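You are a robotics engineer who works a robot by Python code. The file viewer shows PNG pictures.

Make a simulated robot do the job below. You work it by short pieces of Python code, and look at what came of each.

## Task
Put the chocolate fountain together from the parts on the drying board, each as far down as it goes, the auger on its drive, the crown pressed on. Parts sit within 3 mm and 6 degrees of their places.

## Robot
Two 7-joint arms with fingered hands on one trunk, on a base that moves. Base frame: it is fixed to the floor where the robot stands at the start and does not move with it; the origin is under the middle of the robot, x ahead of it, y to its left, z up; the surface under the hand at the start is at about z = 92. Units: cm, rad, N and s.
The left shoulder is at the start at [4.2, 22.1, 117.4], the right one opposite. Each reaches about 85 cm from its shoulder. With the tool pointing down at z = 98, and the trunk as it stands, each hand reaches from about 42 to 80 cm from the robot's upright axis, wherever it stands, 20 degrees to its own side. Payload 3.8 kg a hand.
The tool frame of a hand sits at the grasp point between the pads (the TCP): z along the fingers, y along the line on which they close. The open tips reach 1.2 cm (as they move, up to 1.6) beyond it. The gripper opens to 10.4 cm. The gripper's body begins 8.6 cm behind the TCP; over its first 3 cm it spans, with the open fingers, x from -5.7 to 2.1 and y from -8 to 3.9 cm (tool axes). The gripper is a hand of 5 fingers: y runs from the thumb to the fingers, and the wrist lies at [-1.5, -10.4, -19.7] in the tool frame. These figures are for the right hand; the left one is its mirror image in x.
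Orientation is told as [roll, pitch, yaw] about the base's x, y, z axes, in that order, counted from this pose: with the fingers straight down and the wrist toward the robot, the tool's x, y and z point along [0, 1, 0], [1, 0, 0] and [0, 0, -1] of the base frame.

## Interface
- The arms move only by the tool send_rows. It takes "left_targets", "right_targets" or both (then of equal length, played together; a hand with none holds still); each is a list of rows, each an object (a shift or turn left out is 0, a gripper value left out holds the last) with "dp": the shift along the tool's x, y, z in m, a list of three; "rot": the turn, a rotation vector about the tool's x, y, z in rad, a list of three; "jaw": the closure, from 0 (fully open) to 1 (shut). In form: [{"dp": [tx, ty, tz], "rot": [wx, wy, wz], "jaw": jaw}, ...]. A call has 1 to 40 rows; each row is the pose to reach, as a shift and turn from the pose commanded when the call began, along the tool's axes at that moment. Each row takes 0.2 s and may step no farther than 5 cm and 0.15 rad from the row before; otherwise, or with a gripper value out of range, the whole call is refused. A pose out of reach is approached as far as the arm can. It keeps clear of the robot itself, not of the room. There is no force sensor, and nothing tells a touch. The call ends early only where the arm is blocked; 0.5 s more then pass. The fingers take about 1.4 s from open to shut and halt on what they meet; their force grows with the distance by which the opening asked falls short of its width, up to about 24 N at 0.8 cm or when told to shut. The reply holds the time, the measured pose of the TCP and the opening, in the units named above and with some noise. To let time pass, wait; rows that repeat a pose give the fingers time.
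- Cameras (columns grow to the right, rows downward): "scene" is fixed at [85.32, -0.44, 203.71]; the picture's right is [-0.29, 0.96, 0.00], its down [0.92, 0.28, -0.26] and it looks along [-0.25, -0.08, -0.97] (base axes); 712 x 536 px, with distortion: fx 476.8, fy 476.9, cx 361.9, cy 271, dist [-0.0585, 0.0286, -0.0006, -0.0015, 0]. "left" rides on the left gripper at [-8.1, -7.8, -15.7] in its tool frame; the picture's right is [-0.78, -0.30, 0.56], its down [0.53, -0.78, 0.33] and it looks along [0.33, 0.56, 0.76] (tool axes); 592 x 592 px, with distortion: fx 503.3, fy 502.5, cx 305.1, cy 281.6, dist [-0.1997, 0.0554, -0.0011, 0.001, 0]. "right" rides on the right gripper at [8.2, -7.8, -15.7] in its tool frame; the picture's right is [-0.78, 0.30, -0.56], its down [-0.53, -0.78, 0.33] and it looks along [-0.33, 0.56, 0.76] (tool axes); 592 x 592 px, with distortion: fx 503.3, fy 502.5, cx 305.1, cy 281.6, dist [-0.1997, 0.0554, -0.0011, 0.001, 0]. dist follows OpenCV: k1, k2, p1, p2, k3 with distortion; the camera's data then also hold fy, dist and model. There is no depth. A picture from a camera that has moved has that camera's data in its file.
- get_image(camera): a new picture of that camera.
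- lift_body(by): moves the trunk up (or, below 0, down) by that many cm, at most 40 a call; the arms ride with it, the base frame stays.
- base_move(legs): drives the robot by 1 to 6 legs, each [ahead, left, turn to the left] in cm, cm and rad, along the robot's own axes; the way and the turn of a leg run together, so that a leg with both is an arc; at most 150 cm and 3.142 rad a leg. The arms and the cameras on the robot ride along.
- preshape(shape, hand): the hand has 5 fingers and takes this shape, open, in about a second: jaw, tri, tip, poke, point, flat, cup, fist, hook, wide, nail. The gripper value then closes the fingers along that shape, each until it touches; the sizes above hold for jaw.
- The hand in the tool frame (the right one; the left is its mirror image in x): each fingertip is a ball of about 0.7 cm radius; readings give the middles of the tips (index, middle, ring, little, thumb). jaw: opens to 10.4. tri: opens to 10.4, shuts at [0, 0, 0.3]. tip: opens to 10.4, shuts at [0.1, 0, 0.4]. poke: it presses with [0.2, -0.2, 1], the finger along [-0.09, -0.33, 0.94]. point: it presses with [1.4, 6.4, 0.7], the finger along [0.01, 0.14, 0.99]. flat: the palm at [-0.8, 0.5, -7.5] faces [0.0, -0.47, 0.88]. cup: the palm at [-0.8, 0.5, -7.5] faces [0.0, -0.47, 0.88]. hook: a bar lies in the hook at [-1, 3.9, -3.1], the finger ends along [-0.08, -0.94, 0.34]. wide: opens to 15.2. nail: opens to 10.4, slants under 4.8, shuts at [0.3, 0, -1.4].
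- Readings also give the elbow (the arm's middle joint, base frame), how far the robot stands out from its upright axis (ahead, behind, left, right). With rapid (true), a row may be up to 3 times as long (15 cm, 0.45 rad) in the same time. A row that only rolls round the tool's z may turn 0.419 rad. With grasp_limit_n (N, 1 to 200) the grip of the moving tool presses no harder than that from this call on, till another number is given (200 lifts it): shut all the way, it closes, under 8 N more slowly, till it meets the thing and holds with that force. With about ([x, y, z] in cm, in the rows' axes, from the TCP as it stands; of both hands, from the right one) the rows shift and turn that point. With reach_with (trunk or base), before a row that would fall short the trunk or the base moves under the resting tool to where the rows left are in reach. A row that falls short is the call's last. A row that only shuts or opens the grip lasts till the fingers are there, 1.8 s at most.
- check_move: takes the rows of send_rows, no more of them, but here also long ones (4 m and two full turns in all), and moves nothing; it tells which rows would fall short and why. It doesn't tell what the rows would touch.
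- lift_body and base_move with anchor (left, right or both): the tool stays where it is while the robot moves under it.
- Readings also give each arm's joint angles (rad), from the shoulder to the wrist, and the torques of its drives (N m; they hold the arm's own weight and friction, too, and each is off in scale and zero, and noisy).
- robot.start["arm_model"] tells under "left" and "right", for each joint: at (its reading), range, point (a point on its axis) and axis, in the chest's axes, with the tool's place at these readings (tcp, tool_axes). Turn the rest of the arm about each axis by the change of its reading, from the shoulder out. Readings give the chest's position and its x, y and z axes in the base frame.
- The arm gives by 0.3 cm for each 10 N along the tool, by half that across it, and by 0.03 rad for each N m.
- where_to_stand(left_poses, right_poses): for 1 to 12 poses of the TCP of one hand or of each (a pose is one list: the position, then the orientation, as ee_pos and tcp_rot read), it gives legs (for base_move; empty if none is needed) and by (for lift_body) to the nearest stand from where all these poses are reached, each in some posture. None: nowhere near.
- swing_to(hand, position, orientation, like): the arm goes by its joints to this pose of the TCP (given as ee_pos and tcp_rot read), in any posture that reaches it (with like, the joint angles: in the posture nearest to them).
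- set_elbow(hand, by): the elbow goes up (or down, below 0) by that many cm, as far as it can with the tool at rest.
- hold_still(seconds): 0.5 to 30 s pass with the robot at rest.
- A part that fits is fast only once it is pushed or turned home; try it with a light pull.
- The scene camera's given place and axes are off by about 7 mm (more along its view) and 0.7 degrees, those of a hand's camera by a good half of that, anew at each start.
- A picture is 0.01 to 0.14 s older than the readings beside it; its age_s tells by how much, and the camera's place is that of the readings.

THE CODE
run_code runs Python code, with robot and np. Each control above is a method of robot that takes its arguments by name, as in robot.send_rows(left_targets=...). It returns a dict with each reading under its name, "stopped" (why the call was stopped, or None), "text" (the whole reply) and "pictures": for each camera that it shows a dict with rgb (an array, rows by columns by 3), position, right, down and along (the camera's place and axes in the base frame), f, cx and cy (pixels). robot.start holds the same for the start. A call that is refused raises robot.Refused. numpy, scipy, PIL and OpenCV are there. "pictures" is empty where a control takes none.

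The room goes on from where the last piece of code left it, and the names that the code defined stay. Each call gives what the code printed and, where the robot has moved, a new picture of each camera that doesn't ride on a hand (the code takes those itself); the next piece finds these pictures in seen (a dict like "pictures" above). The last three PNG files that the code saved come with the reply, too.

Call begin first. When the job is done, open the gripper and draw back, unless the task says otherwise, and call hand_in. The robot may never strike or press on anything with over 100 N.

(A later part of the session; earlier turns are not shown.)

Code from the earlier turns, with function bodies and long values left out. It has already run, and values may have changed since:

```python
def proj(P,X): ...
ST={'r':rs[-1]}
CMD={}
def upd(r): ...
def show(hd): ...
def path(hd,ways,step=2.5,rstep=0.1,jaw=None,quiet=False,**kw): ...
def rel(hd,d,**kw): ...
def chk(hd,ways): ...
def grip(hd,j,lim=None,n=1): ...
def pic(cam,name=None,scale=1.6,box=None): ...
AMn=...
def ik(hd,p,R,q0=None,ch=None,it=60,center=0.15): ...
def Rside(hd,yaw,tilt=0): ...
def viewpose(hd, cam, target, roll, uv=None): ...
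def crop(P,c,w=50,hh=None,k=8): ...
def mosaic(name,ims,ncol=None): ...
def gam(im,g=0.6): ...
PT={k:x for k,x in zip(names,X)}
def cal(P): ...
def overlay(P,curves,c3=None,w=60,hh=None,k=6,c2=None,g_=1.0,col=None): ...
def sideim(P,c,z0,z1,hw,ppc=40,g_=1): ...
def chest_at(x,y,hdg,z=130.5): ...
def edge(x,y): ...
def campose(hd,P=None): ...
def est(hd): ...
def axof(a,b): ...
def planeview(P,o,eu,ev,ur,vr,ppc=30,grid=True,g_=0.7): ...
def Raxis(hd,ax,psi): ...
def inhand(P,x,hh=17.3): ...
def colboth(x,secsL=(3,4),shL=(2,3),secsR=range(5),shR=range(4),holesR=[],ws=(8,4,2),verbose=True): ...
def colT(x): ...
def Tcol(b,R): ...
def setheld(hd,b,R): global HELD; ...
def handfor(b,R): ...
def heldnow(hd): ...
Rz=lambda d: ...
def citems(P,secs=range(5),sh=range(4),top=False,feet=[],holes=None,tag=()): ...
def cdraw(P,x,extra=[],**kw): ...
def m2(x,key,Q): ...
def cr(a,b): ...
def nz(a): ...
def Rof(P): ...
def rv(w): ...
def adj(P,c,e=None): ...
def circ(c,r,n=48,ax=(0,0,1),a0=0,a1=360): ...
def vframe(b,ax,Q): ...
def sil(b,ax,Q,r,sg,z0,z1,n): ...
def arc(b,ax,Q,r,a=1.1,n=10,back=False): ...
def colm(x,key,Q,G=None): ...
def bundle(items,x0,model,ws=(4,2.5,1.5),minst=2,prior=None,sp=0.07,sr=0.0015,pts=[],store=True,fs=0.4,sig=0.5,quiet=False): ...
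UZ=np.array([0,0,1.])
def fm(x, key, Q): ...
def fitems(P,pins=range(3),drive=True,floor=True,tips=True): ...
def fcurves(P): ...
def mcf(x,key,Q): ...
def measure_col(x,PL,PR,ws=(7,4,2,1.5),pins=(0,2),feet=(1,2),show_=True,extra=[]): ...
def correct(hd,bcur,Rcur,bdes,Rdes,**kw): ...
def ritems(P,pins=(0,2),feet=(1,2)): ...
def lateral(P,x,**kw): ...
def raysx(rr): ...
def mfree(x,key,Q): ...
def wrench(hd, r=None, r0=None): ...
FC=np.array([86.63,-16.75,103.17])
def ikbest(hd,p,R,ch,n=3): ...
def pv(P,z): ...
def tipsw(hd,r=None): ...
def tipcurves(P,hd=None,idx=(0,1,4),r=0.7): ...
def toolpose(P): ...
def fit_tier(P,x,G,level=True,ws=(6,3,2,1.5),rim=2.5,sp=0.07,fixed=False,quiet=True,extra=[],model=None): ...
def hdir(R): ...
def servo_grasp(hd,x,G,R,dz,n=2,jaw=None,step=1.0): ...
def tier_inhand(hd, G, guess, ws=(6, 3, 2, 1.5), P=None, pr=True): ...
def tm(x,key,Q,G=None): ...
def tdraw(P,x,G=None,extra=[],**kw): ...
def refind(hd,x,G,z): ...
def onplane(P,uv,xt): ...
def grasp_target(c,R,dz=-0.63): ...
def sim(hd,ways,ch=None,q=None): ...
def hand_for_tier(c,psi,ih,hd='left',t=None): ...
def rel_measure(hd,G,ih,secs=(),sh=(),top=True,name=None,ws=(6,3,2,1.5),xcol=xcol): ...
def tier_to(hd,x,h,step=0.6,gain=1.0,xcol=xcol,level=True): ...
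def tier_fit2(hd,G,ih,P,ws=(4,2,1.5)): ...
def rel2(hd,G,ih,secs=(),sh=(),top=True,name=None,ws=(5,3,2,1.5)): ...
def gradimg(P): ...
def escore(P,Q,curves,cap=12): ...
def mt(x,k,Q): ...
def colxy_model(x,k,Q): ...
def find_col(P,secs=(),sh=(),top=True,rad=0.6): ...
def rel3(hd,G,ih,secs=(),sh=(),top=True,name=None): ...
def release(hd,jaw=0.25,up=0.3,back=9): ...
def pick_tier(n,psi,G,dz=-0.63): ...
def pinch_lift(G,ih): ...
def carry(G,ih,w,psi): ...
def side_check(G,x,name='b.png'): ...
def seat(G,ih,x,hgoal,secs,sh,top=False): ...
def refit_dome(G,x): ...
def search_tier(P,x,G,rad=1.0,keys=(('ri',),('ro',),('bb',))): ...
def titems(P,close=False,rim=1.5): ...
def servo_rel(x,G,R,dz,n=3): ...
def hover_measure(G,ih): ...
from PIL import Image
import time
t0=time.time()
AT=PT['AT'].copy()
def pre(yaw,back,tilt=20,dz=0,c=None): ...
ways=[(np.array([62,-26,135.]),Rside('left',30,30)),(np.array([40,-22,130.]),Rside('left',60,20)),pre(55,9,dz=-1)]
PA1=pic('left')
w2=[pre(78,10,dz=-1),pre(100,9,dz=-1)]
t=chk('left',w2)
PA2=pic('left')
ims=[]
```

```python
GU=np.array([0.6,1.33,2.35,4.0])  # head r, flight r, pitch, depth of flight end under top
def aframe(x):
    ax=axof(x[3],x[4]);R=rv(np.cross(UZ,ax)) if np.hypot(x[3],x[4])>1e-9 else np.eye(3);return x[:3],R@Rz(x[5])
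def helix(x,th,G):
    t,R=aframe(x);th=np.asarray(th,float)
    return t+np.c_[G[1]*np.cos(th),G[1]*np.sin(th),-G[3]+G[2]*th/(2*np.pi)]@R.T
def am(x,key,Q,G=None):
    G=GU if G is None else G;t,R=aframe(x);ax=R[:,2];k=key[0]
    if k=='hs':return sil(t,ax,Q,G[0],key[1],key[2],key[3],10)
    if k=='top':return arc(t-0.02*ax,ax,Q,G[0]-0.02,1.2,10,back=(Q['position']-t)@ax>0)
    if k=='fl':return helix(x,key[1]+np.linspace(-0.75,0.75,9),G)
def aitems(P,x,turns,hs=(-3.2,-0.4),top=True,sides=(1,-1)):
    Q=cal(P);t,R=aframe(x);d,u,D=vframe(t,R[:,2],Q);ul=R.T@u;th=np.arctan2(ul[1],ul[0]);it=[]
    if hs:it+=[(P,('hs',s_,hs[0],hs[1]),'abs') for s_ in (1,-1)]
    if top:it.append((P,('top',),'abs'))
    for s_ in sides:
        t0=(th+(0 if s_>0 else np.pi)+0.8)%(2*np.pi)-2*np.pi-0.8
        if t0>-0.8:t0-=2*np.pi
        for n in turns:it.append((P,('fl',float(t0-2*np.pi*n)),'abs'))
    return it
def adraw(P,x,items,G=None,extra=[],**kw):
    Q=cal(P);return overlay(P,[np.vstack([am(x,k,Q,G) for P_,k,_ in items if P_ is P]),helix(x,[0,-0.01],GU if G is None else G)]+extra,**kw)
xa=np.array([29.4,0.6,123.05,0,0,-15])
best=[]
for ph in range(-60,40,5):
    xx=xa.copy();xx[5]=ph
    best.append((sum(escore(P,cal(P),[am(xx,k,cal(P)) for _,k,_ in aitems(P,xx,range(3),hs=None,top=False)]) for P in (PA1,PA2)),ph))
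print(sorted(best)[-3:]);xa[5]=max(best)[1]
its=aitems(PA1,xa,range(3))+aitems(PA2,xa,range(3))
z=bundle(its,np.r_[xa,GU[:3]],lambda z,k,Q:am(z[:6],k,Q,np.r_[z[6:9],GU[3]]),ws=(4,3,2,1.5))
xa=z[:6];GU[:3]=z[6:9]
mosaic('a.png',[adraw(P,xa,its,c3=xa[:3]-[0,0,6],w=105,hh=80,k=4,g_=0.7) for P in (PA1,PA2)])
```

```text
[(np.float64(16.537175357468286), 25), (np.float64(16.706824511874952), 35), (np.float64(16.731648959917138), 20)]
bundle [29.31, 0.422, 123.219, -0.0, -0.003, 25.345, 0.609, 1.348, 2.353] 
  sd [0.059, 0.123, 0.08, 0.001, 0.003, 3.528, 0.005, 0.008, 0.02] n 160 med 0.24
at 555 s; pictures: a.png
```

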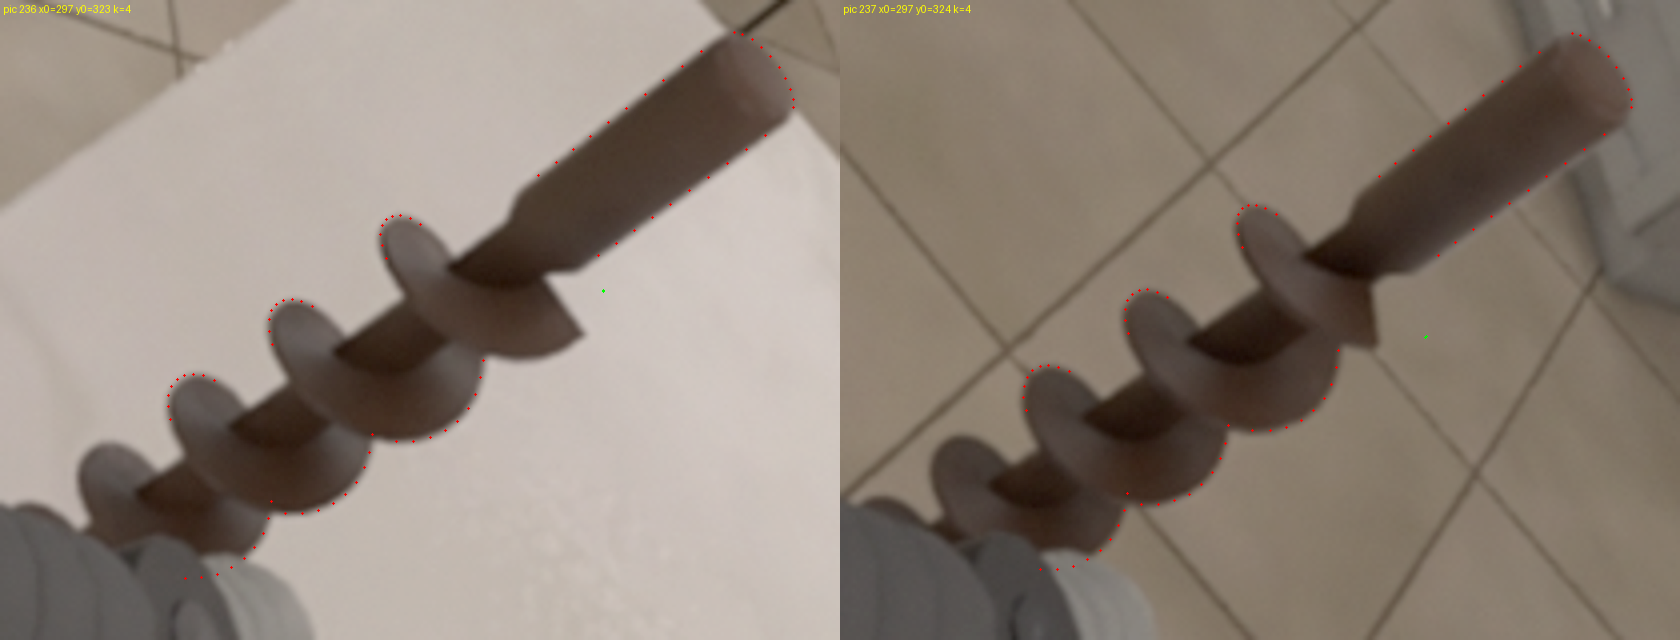

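```python
AT=np.array([29.33,0.47,123.15]);TU=20
Rg=Rside('left',75,TU);tipm=np.array([-0.05,-0.05,0.38])
pg=AT-[0,0,1.15]-Rg@tipm
w=[(pg-8*hdir(Rg),Rg),(pg-4*hdir(Rg),Rg)]
print(chk('left',w)[:60])
path('left',w,step=2.0,rstep=0.1,jaw=0.6)
grip('left',0.6,lim=6)
def ainhand(ih,hd='left',ws=(6,4,2.5,1.5),turns=range(3),hs=(-3.2,-0.4),top=True,sides=(1,-1),name='a.png',P=None,pr=None):
    # ih: (t in tool frame, R in tool frame); returns the same and the world pose
    P=P or pic(hd);p,R=campose(hd,P)
    def w2x(t,Rw):
        ax=Rw[:,2];a,b=ax[0]/ax[2],ax[1]/ax[2];R0=aframe(np.r_[t,a,b,0])[1];M=R0.T@Rw
        return np.r_[t,a,b,np.degrees(np.arctan2(M[1,0],M[0,0]))]
    x0=w2x(p+R@ih[0],R@ih[1]);its=aitems(P,x0,turns,hs,top,sides)
    x=bundle(its,x0,am,ws=ws,sp=0.002,sr=1e-4,quiet=True,store=False,prior=(lambda z:(z-x0)/np.array(pr or [.5,.5,.5,.05,.05,15])))
    t,Rw=aframe(x);ih=(R.T@(t-p),R.T@Rw)
    tips=np.array(P['st'][hd+'_fingertips']);m=(tips[0]+tips[4])/2;axl=ih[1][:,2];dd=(ih[0]-m)@axl;off=ih[0]-dd*axl-m
    fw=R.T@hdir(R)
    print('t %.1f'%ST['r']['time'] if 'time' in ST['r'] else '','top',t,'tilt',np.degrees(x[3:5]),'yaw %.1f'%x[5],'| over tips %.2f fwd %.2f y %.2f'%(dd,off@fw,off[1]),'ax',np.round(axl,3).tolist(),'gap',ST['r'][hd+'_finger_gap'])
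    if name:adraw(P,x,its,extra=[tipcurves(P,idx=(0,4))],c3=t-[0,0,3],w=120,hh=100,k=4,g_=0.7).save(name)
    return ih,x,P
def ih_from_world(x,hd='left'):
    p,R=est(hd);t,Rw=aframe(x);return R.T@(t-p),R.T@Rw
xa[:3]=AT;xa[3:5]=0
ihA,x,P=ainhand(ih_from_world(xa));print(list(ST['r'].keys()))
```

```text
every row is in reach
left fingertips at the last pose, as n
left [28.12, -3.78, 121.96] [-1.218, 0.001, 2.883] gap 4.16 q [1.775, 1.203, -1.81, 1.243, 0.506, -0.597, 2.597] elbow [31.59, -57.69, 128.95] base [77.6, -78.12, 1.454] chest [77.56, -80.17, 127.57]
   err [-0.03 -0.04 -0.12] [-0.004, -0.0, 0.003]
gap 4.16 tips [[0.01, 2.79, 0.4], [0.9, -0.49, -4.65], [2.45, -0.77, -5.45], [3.56, -0.84, -6.17], [0.01, -2.84, 0.28]]
 top [ 29.24   0.36 123.12] tilt [-0.12 -0.67] yaw 18.1 | over tips 1.18 fwd 4.08 y -0.12 ax [-0.935, 0.002, -0.355] gap 4.16
['stopped', 'text', 't', 'left_ee_pos', 'left_tcp_rot', 'left_finger_gap', 'left_shape', 'left_fingertips', 'left_joint angles', 'left_joint torques', 'left_elbow', 'right_ee_pos', 'right_tcp_rot', 'right_finger_gap', 'right_shape', 'right_fingertips', 'right_joint angles', 'right_joint torques', 'right_elbow', "left joints allow a turn about the tool's z of", 'trunk travel left (down, up)', 'robot x, y, heading', 'stands out', 'chest position', 'chest axes', 'pictures']
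at 557 s; pictures: scene, a.png
```

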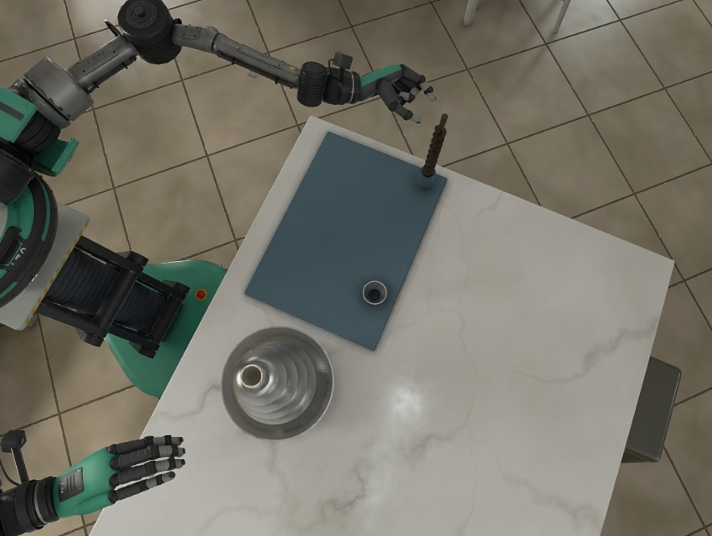

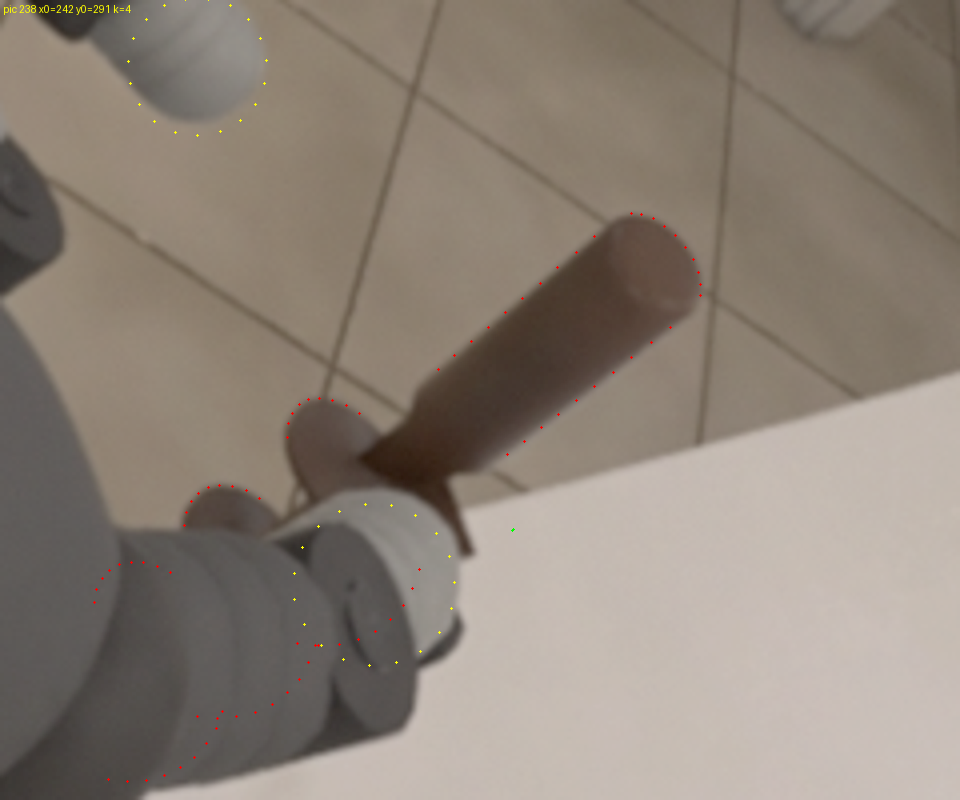

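```python
xw=x.copy();xw[3:5]=0;xw[5]=22
Rc=CMD['left'][1]
rel('left',4.08*hdir(Rc)-0.1*Rc[:,1]+[0,0,0.05],step=0.8,quiet=True);upd(robot.hold_still(seconds=0.5))
ihA,x,P=ainhand(ih_from_world(xw),turns=(),hs=(-1.6,-0.3),pr=[.15,.15,.15,.003,.003,1])
print(ST['r']['left_fingertips'])
```

```text
top [ 29.29   0.31 123.26] tilt [ 0.14 -0.2 ] yaw 22.1 | over tips 1.22 fwd -0.01 y 0.01 ax [-0.938, -0.001, -0.347] gap 4.16
[[0.01, 2.79, 0.4], [0.9, -0.49, -4.65], [2.45, -0.77, -5.45], [3.56, -0.84, -6.17], [0.01, -2.84, 0.28]]
at 559 s; pictures: scene, a.png
```

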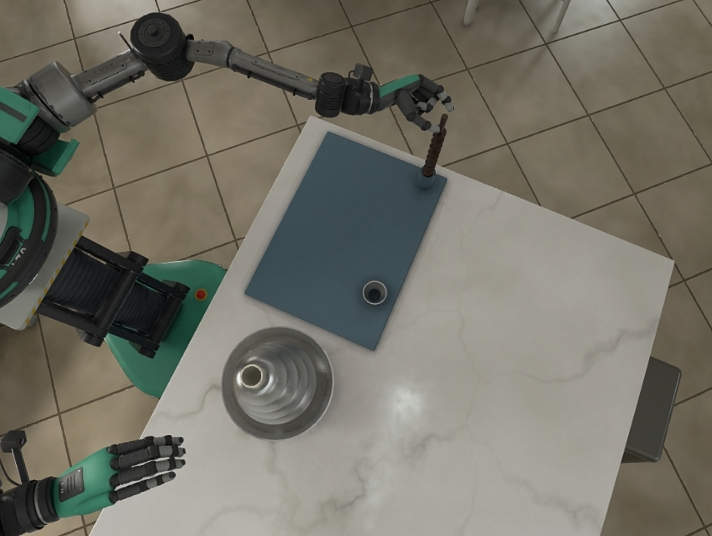

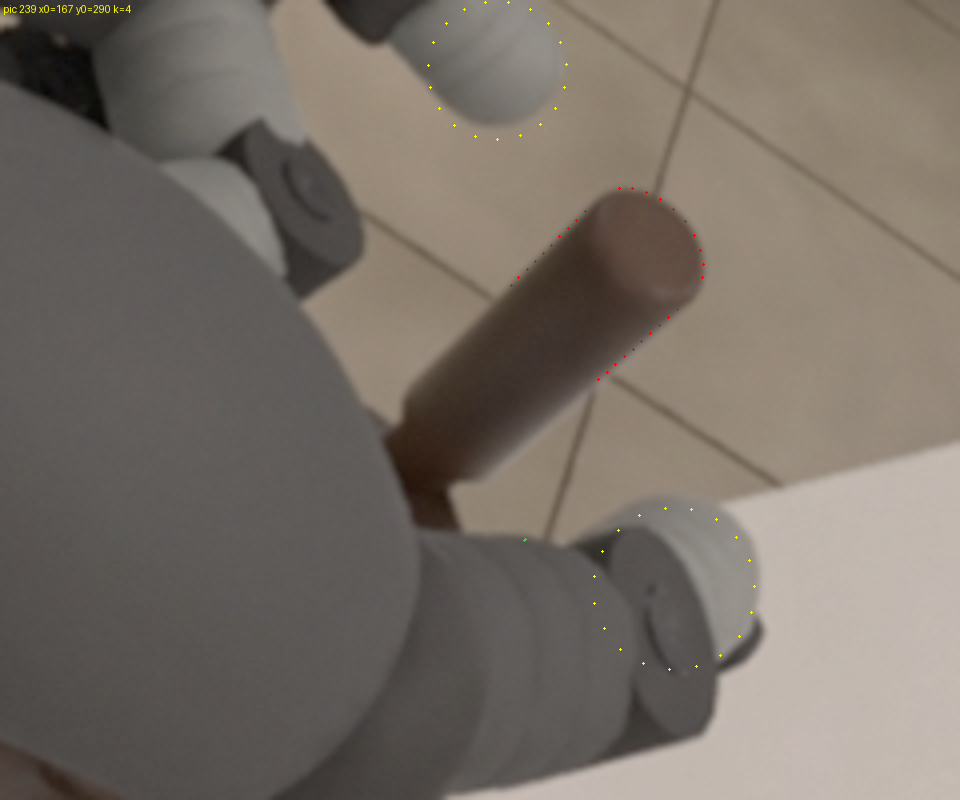

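```python
grip('left',0.82,lim=7)
ihA,x,P=ainhand(ihA,turns=(),hs=(-1.0,-0.2),pr=[.1,.1,.1,.003,.003,1],name=None)
grip('left',0.968,lim=7);upd(robot.hold_still(seconds=1.5));print(ST['r']['left_fingertips'])
r_free=ST['r']
ihA,x,P0=ainhand(ihA,turns=(),hs=(-0.7,-0.15),pr=[.1,.1,.1,.003,.003,1],name='a.png')
rel('left',(0,0,1.5),step=0.4,quiet=True)
ihA,x,P1=ainhand(ihA,turns=(),hs=(-0.7,-0.15),pr=[.1,.1,.1,.003,.003,1],name=None)
upd(robot.hold_still(seconds=10));print(ST['r']['left_fingertips'])
ihA,x,P2=ainhand(ihA,turns=(),hs=(-0.7,-0.15),pr=[.1,.1,.1,.003,.003,1],name=None)
mosaic('b.png',[gam(crop(P,(315,365),70,70,4)[0],0.7) for P in (P0,P1,P2)])
```

```text
gap 1.63 tips [[-0.08, 1.58, 0.55], [0.9, -0.49, -4.65], [2.44, -0.68, -5.54], [3.73, -0.85, -6.13], [-0.07, -1.76, 0.36]]
 top [ 29.32   0.27 123.3 ] tilt [ 0.15 -0.2 ] yaw 22.1 | over tips 1.22 fwd -0.17 y 0.04 ax [-0.938, -0.002, -0.347] gap 1.63
gap 0.81 tips [[-0.11, 1.0, 0.38], [0.91, -0.27, -5.15], [2.56, -0.68, -6.06], [3.62, -0.65, -6.59], [0.0, -1.2, 0.24]]
[[-0.09, 1.04, 0.39], [0.86, -0.15, -5.91], [2.49, -0.41, -6.53], [3.7, -0.53, -6.99], [0.0, -1.2, 0.24]]
 top [ 29.44   0.21 123.34] tilt [ 0.15 -0.19] yaw 22.1 | over tips 1.25 fwd -0.06 y -0.12 ax [-0.938, -0.002, -0.347] gap 0.72
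 top [ 29.48   0.29 124.88] tilt [ 0.14 -0.11] yaw 22.0 | over tips 1.26 fwd -0.07 y -0.13 ax [-0.938, -0.002, -0.347] gap 0.72
[[-0.09, 1.04, 0.39], [0.86, -0.15, -5.91], [2.49, -0.41, -6.53], [3.7, -0.53, -6.99], [-0.14, -1.31, 0.3]]
 top [ 29.58   0.15 124.78] tilt [ 0.11 -0.04] yaw 22.0 | over tips 1.26 fwd -0.15 y -0.10 ax [-0.938, -0.002, -0.347] gap 0.72
at 575 s; pictures: scene, a.png, b.png
```

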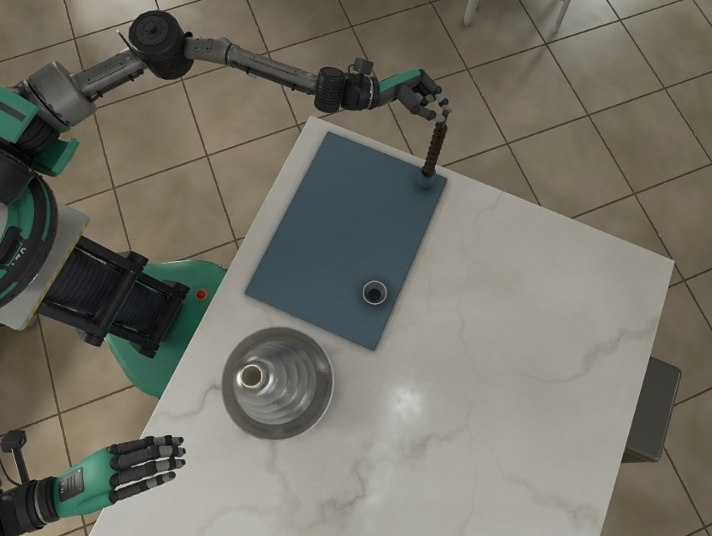

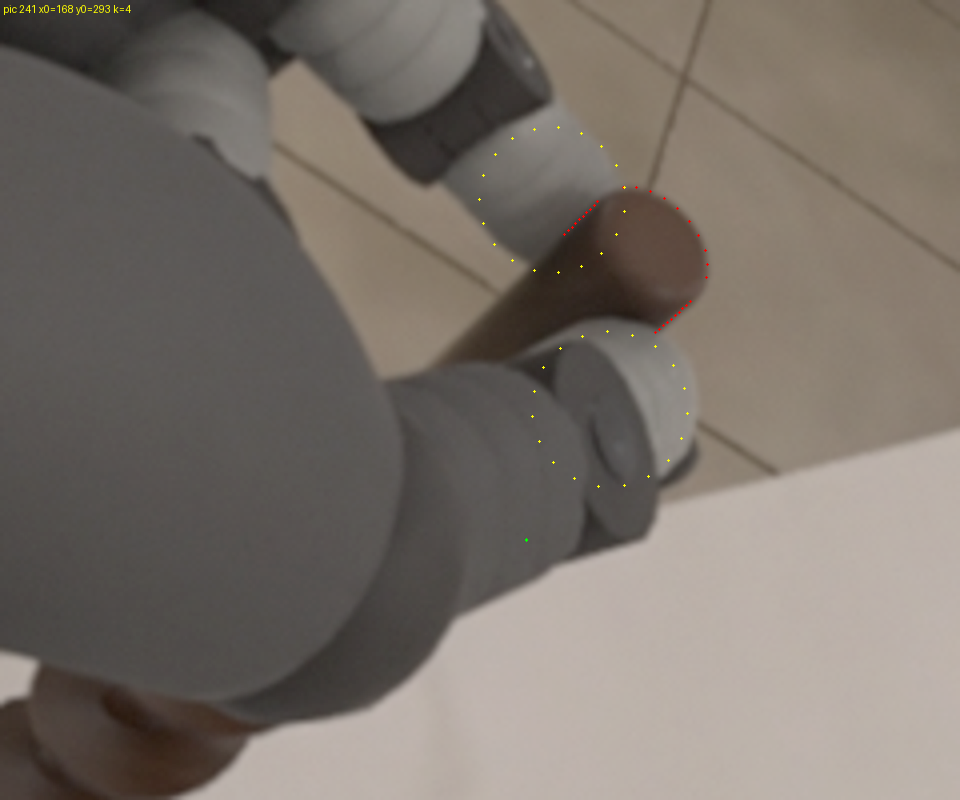

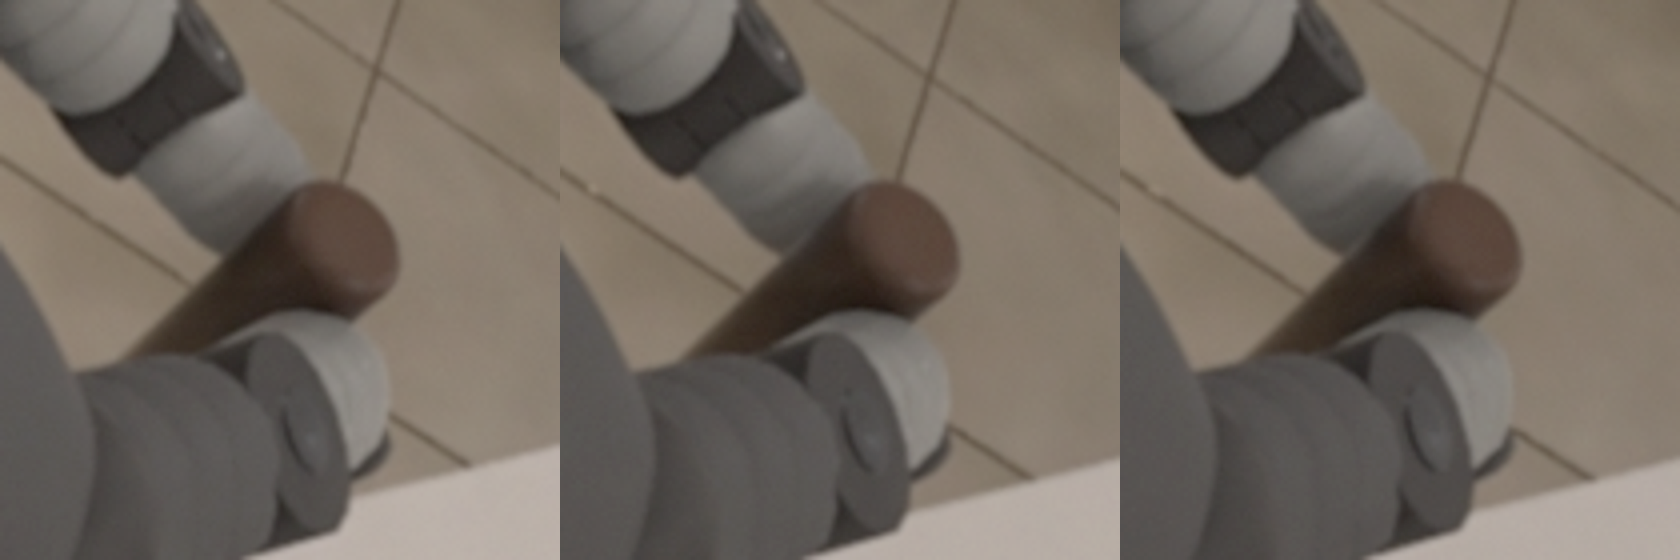

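```python
rel('left',(0,0,5.0),step=0.6,quiet=True)
Pq=pic('left')
rel('left',(0,0,4.0),step=0.8,quiet=True);upd(robot.hold_still(seconds=1.0))
ihA,x,P3=ainhand(ihA,turns=(),hs=(-0.7,-0.15),pr=[.1,.1,.1,.003,.003,1],name=None)
Q=cal(P3)
mosaic('a.png',[gam(crop(Pq,(220,460),150,130,3)[0],0.7),overlay(P3,[helix(x,np.linspace(-2*np.pi*11,0,300),GU),x[:3]-np.arange(0,31,2)[:,None]*axof(x[3],x[4])],c2=(220,460),w=150,hh=130,k=3,g_=0.7)])
R30=Rside('left',30,TU)
ways=[(np.array([38,-8,142.]),Rside('left',72,TU)),(np.array([55,-18,153.]),Rside('left',55,TU)),(np.array([72,-24,163.]),R30)]
print(chk('left',ways)[:300]);q=sim('left',ways)
print(chk('left',ways+[(np.r_[FC[:2],163.],R30),(np.r_[FC[:2],132.],R30)])[:300]);show('left');print(ST['r']['trunk travel left (down, up)'])
```

```text
top [ 29.57   0.24 133.91] tilt [ 0.01 -0.29] yaw 22.0 | over tips 1.30 fwd -0.19 y -0.12 ax [-0.938, -0.002, -0.347] gap 0.72
every row is in reach
left fingertips at the last pose, as now bent (base frame): [[71.9, -22.9, 162.9], [67.1, -27.0, 164.1], [66.1, -27.8, 162.9], [65.5, -28.3, 161.9], [72.9, -24.9, 162.9]]
  sim: worst mg 0.66 err 0.00 q [ 2.2   0.67 -1.11  1.4   1.26 -1.34  1.88] elbow [ 42.27 -52.59 142.97] min elbow z 133
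every row is in reach
left fingertips at the last pose, as now bent (base frame): [[86.4, -15.7, 131.8], [81.6, -19.8, 133.1], [80.7, -20.6, 131.8], [80.0, -21.1, 130.8], [87.5, -17.7, 131.9]]
left [29.26, 0.14, 132.65] [-1.216, 0.001, 2.881] gap 0.72 q [1.876, 0.991, -1.714, 0.944, 0.812, -0.646, 2.213] elbow [35.31, -53.48, 132.75] base [77.6, -78.12, 1.454] chest [77.42, -80.35, 128.14]
[-35.2, 10.4]
at 579 s; pictures: scene, a.png
```

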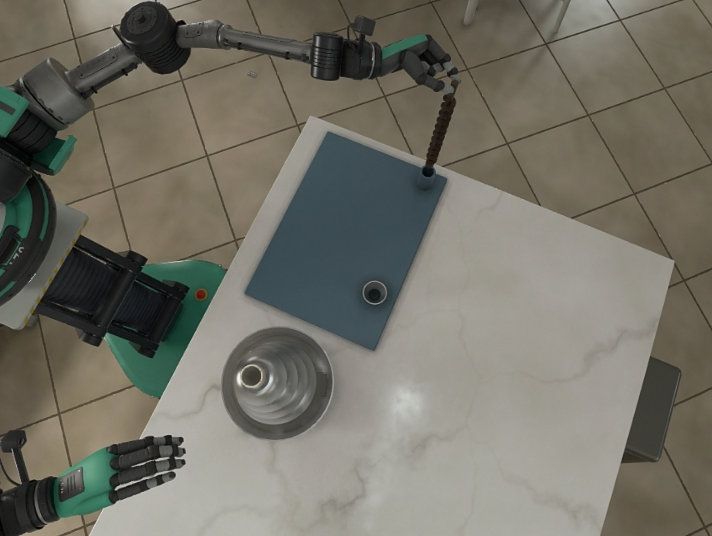

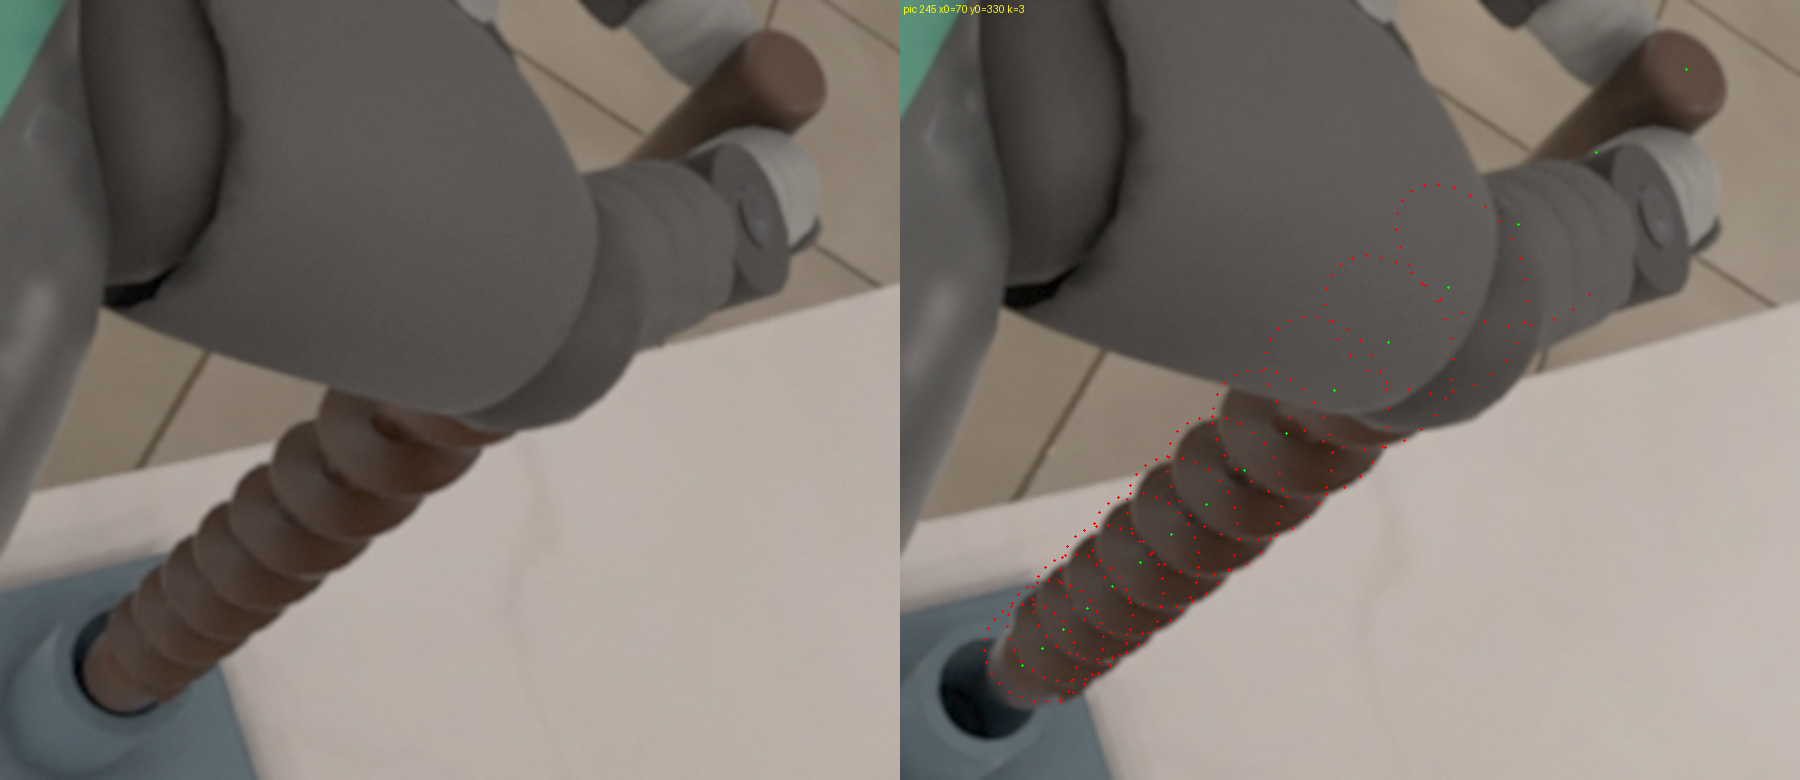

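```python
ways=[(np.array([38,-8,140.]),Rside('left',72,TU)),(np.array([55,-18,150.]),Rside('left',55,TU)),(np.array([70,-24,162.]),Rside('left',35,TU)),(np.array([77,-25,164.]),R30)]
print(chk('left',ways)[:40])
path('left',ways[:2],step=1.3,rstep=0.04)
ihA,x,P3=ainhand(ihA,turns=(),hs=(-0.7,-0.15),pr=[.1,.1,.1,.003,.003,1],name=None)
path('left',ways[2:],step=1.3,rstep=0.04);upd(robot.hold_still(seconds=1.0))
ihA,x,PL=ainhand(ihA,turns=(),hs=(-0.7,-0.15),pr=[.1,.1,.1,.003,.003,1],name=None)
PR=pic('right')
mosaic('a.png',[Image.fromarray(PL['rgb']).resize((800,800)),Image.fromarray(PR['rgb']).resize((800,800))])
sideim(PR,x[:3],132,146,3,ppc=60,g_=0.6).save('b.png')
```

```text
every row is in reach
left fingertips at
left [55.0, -18.0, 149.99] [-1.219, -0.002, 2.536] gap 0.72 q [2.255, 1.114, -1.536, 1.772, 1.023, -1.241, 2.206] elbow [32.87, -58.69, 137.63] base [77.6, -78.12, 1.454] chest [77.46, -80.38, 128.15]
   err [ 0.    0.   -0.01] [-0.001, 0.003, 0.005]
 top [ 55.37 -18.09 151.36] tilt [ 0.13 -0.42] yaw 2.1 | over tips 1.33 fwd -0.20 y -0.14 ax [-0.938, -0.002, -0.348] gap 0.72
left [76.98, -24.85, 164.0] [-1.218, 0.001, 2.095] gap 0.72 q [2.395, 0.588, -1.372, 1.349, 1.382, -1.241, 1.988] elbow [44.26, -54.46, 146.87] base [77.6, -78.12, 1.454] chest [77.43, -80.36, 128.15]
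   err [-0.02  0.15  0.  ] [-0.003, 0.003, 0.001]
 top [ 77.27 -25.12 165.24] tilt [-0.12 -0.15] yaw -23.1 | over tips 1.34 fwd -0.20 y -0.15 ax [-0.938, -0.002, -0.348] gap 0.72
at 592 s; pictures: scene, a.png, b.png
```

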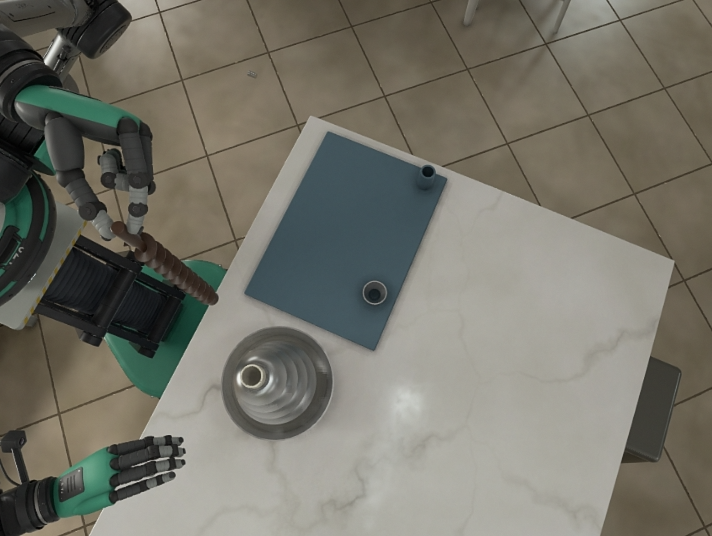

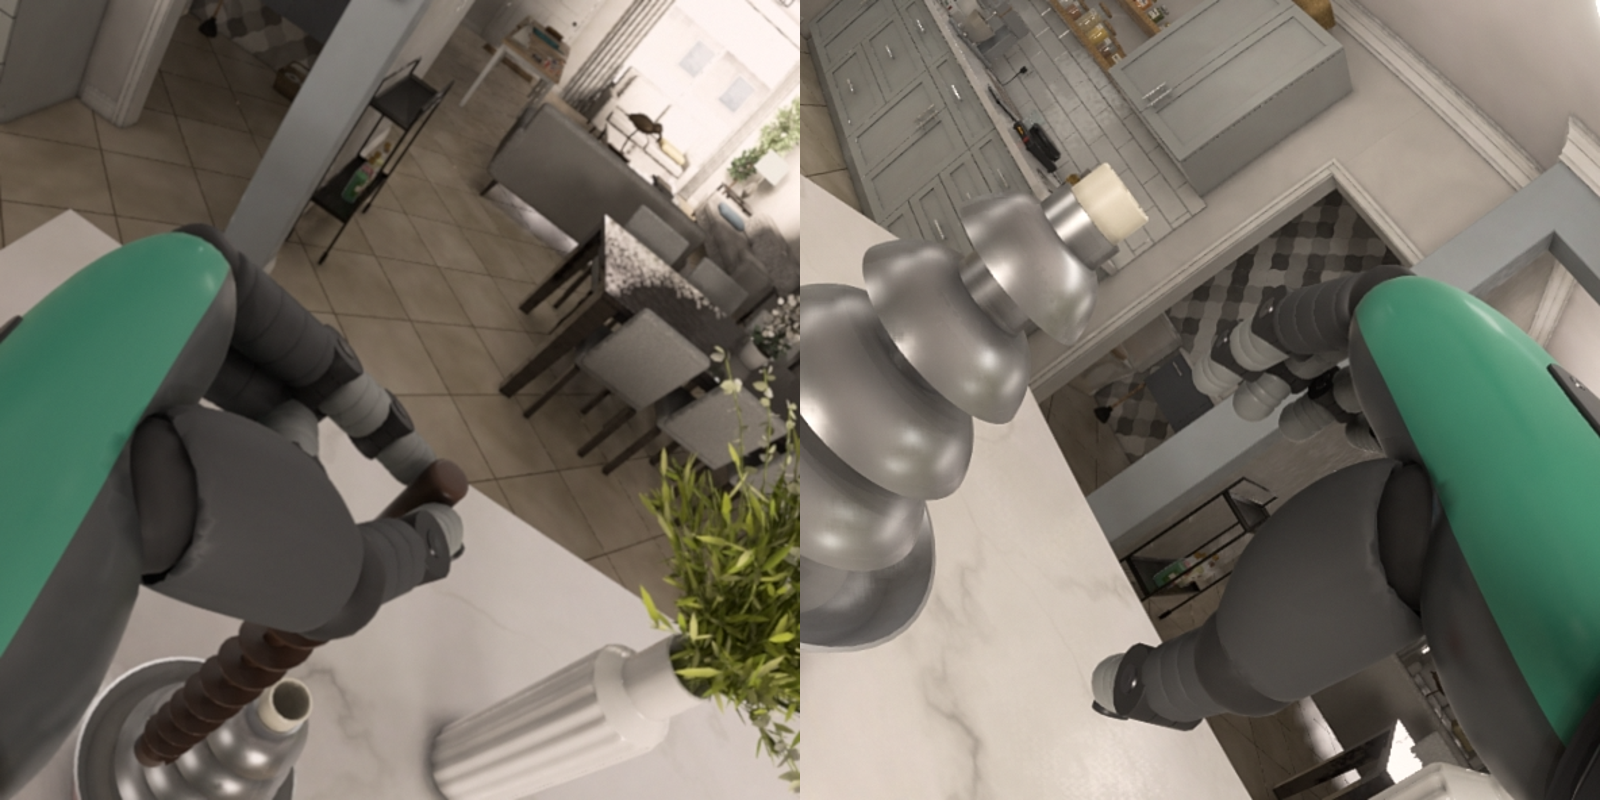

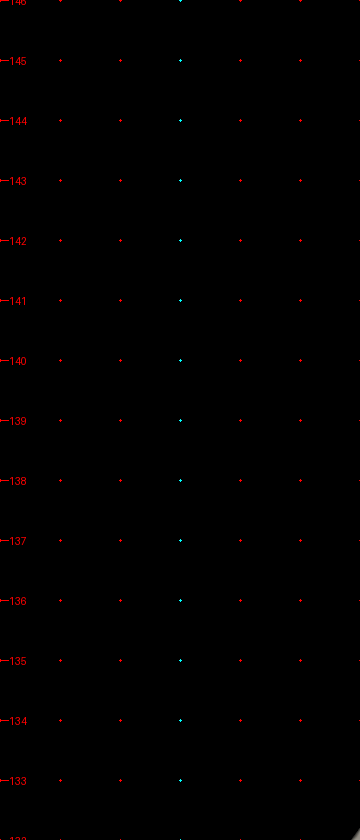

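```python
def handpts(hd,p,R):
    sx=1 if hd=='right' else -1
    L=[[sx*a,b,c] for a in(-5.8,2.4) for b in(-6.8,0,7.4) for c in(-12.9,-6,1.1)]+[[sx*8.2,-7.8,-15.7],[sx*-1.5,-10.4,-19.7]]
    return p+np.array(L)@R.T
def fclear(X):
    r=np.linalg.norm(X[:,:2]-FC[:2],axis=1);z=X[:,2]
    rr=np.interp(z,[92,107,110,128,131,140],[12,12,8,4.5,3,-8]);return (r-rr).min()
B=np.array([85,-28,138.]);res=[]
for cam in [(99,-42,120),(102,-38,120),(96,-45,120),(100,-43,116),(104,-42,122)]:
    for roll in (-80,-60,-40,-20):
        p,R=viewpose('right',np.array(cam,float),B,roll,(190,170))
        q,err,mg,pts=ik('right',p,R);X=handpts('right',p,R)
        da=np.linalg.norm(X[:,:2]-B[:2],axis=1).min()
        print(cam,roll,'err %.1f mg %.2f'%(err,mg),'tcp',p,'elbow',pts[3],'wrist',pts[5],'fount %.1f aug %.1f'%(fclear(X),da))
print(chk('left',[(np.array([84.7,-28,167.]),R30)])[:200])
```

```text
(99, -42, 120) -80 err 0.0 mg 0.46 tcp [ 96.93 -28.62 133.83] elbow [103.99 -67.81 101.21] wrist [109.45 -43.31 122.52] fount 9.8 aug 6.5
(99, -42, 120) -60 err 0.0 mg 0.46 tcp [ 95.9  -26.88 131.67] elbow [103.24 -66.66 101.61] wrist [109.71 -40.52 120.55] fount 6.9 aug 6.5
(99, -42, 120) -40 err 0.0 mg 0.42 tcp [ 94.15 -25.87 129.53] elbow [102.28 -65.99 101.83] wrist [108.97 -38.18 118.16] fount 5.0 aug 6.4
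(99, -42, 120) -20 err 0.0 mg 0.39 tcp [ 91.88 -25.7  127.64] elbow [101.16 -65.85 101.82] wrist [107.3  -36.59 115.62] fount 1.7 aug 3.7
(102, -38, 120) -80 err 0.0 mg 0.43 tcp [ 96.66 -25.58 133.85] elbow [103.26 -62.35 104.09] wrist [112.45 -36.65 122.51] fount 7.2 aug 6.4
(102, -38, 120) -60 err 0.0 mg 0.42 tcp [ 95.22 -24.15 131.7 ] elbow [102.95 -61.34 104.78] wrist [112.   -33.88 120.54] fount 4.4 aug 6.5
(102, -38, 120) -40 err 0.0 mg 0.40 tcp [ 93.27 -23.61 129.55] elbow [102.28 -60.84 105.09] wrist [110.69 -31.8  118.15] fount 3.1 aug 6.3
(102, -38, 120) -20 err 0.0 mg 0.37 tcp [ 91.03 -24.02 127.67] elbow [101.39 -60.95 104.92] wrist [108.67 -30.67 115.62] fount -1.0 aug 3.6
(96, -45, 120) -80 err 0.0 mg 0.24 tcp [ 96.69 -31.35 133.7 ] elbow [121.1  -73.99 108.42] wrist [105.93 -48.45 122.62] fount 12.1 aug 6.7
(96, -45, 120) -60 err 0.0 mg 0.36 tcp [ 96.07 -29.46 131.53] elbow [104.57 -71.42 100.07] wrist [106.78 -45.79 120.63] fount 9.1 aug 6.7
(96, -45, 120) -40 err 0.0 mg 0.46 tcp [ 94.58 -28.12 129.36] elbow [102.67 -70.57 100.06] wrist [106.56 -43.37 118.21] fount 6.8 aug 6.5
(96, -45, 120) -20 err 0.0 mg 0.40 tcp [ 92.41 -27.5  127.45] elbow [101.02 -70.18 100.06] wrist [105.28 -41.49 115.64] fount 4.3 aug 4.0
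(100, -43, 116) -80 err 0.0 mg 0.38 tcp [ 98.59 -30.28 130.52] elbow [100.93 -70.29 100.02] wrist [110.55 -44.42 117.97] fount 11.1 aug 9.0
(100, -43, 116) -60 err 0.0 mg 0.38 tcp [ 97.46 -28.44 128.5 ] elbow [100.96 -68.83 100.52] wrist [110.73 -41.53 116.12] fount 8.0 aug 8.7
(100, -43, 116) -40 err 0.0 mg 0.36 tcp [ 95.61 -27.33 126.48] elbow [100.5  -67.86 100.88] wrist [109.87 -39.09 113.88] fount 6.0 aug 8.1
(100, -43, 116) -20 err 0.0 mg 0.34 tcp [ 93.26 -27.08 124.71] elbow [ 99.7  -67.46 101.04] wrist [108.09 -37.38 111.5 ] fount 2.6 aug 4.8
(104, -42, 122) -80 err 0.0 mg 0.57 tcp [ 98.46 -27.98 134.14] elbow [107.1  -64.7  103.44] wrist [114.17 -41.47 125.67] fount 11.2 aug 7.7
(104, -42, 122) -60 err 0.0 mg 0.55 tcp [ 97.44 -26.61 131.73] elbow [106.37 -63.95 103.68] wrist [114.26 -38.84 123.47] fount 8.7 aug 7.7
(104, -42, 122) -40 err 0.0 mg 0.52 tcp [ 95.82 -26.06 129.33] elbow [105.42 -63.75 103.57] wrist [113.46 -36.86 120.79] fount 7.3 aug 7.5
(104, -42, 122) -20 err 0.0 mg 0.48 tcp [ 93.79 -26.41 127.22] elbow [104.33 -64.16 103.1 ] wrist [111.88 -35.76 117.95] fount 4.0 aug 6.7
every row is in reach
left fingertips at the last pose, as now bent (base frame): [[84.6, -26.8, 166.9], [79.8, -31.0, 168.1], [78.8, -31.8, 166.8], [78.2, -32.3, 165.9], [85.7, -28.9, 166.9]]
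at 592 s; pictures: scene
```

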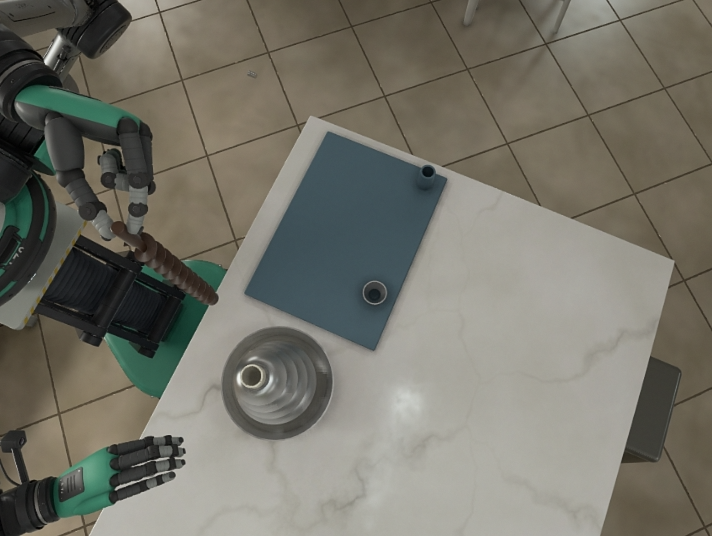

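```python
WATCH=(CMD['right'][0].copy(),CMD['right'][1].copy())
p,R=viewpose('right',np.array([99,-42,119.]),B,-75,(190,170))
print(chk('right',[(p,R)])[:40]);path('right',[(p,R)],step=2,rstep=0.07)
path('left',[(np.array([84.7,-27.8,167.]),R30)],step=1.0,rstep=0.04);upd(robot.hold_still(seconds=1.0))
ihA,x,PL=ainhand(ihA,turns=(),hs=(-0.7,-0.15),pr=[.03,.03,.03,.003,.003,1],name=None)
PR=pic('right');PB1=PR;PLB1=PL
Image.fromarray(PR['rgb']).resize((900,900)).save('a.png')
mosaic('b.png',[gam(crop(PR,proj(cal(PR),x[:3]-[0,0,29.5])[0],50,50,8)[0],0.45),sideim(PR,x[:3],135,148,3,ppc=60,g_=0.5)])
```

```text
every row is in reach
right fingertips a
right [96.73, -28.42, 132.69] [-1.922, -1.012, -2.469] gap 8.48 q [0.314, 0.131, 0.091, 2.019, 1.997, -0.688, -1.936] elbow [105.14, -68.72, 101.16] base [77.6, -78.12, 1.454] chest [77.41, -80.36, 128.15]
   err [-0.27 -0.04  0.08] [-0.004, 0.002, 0.0]
left [84.65, -27.57, 166.85] [-1.218, 0.001, 2.097] gap 0.72 q [2.47, 0.349, -1.377, 1.168, 1.374, -1.288, 2.049] elbow [50.77, -55.73, 149.93] base [77.6, -78.12, 1.454] chest [77.55, -80.31, 128.1]
   err [-0.05  0.23 -0.15] [-0.003, 0.003, 0.003]
 top [ 84.97 -27.84 168.3 ] tilt [-0.12 -0.07] yaw -23.1 | over tips 1.34 fwd -0.20 y -0.15 ax [-0.938, -0.002, -0.348] gap 0.72
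at 598 s; pictures: scene, a.png, b.png
```

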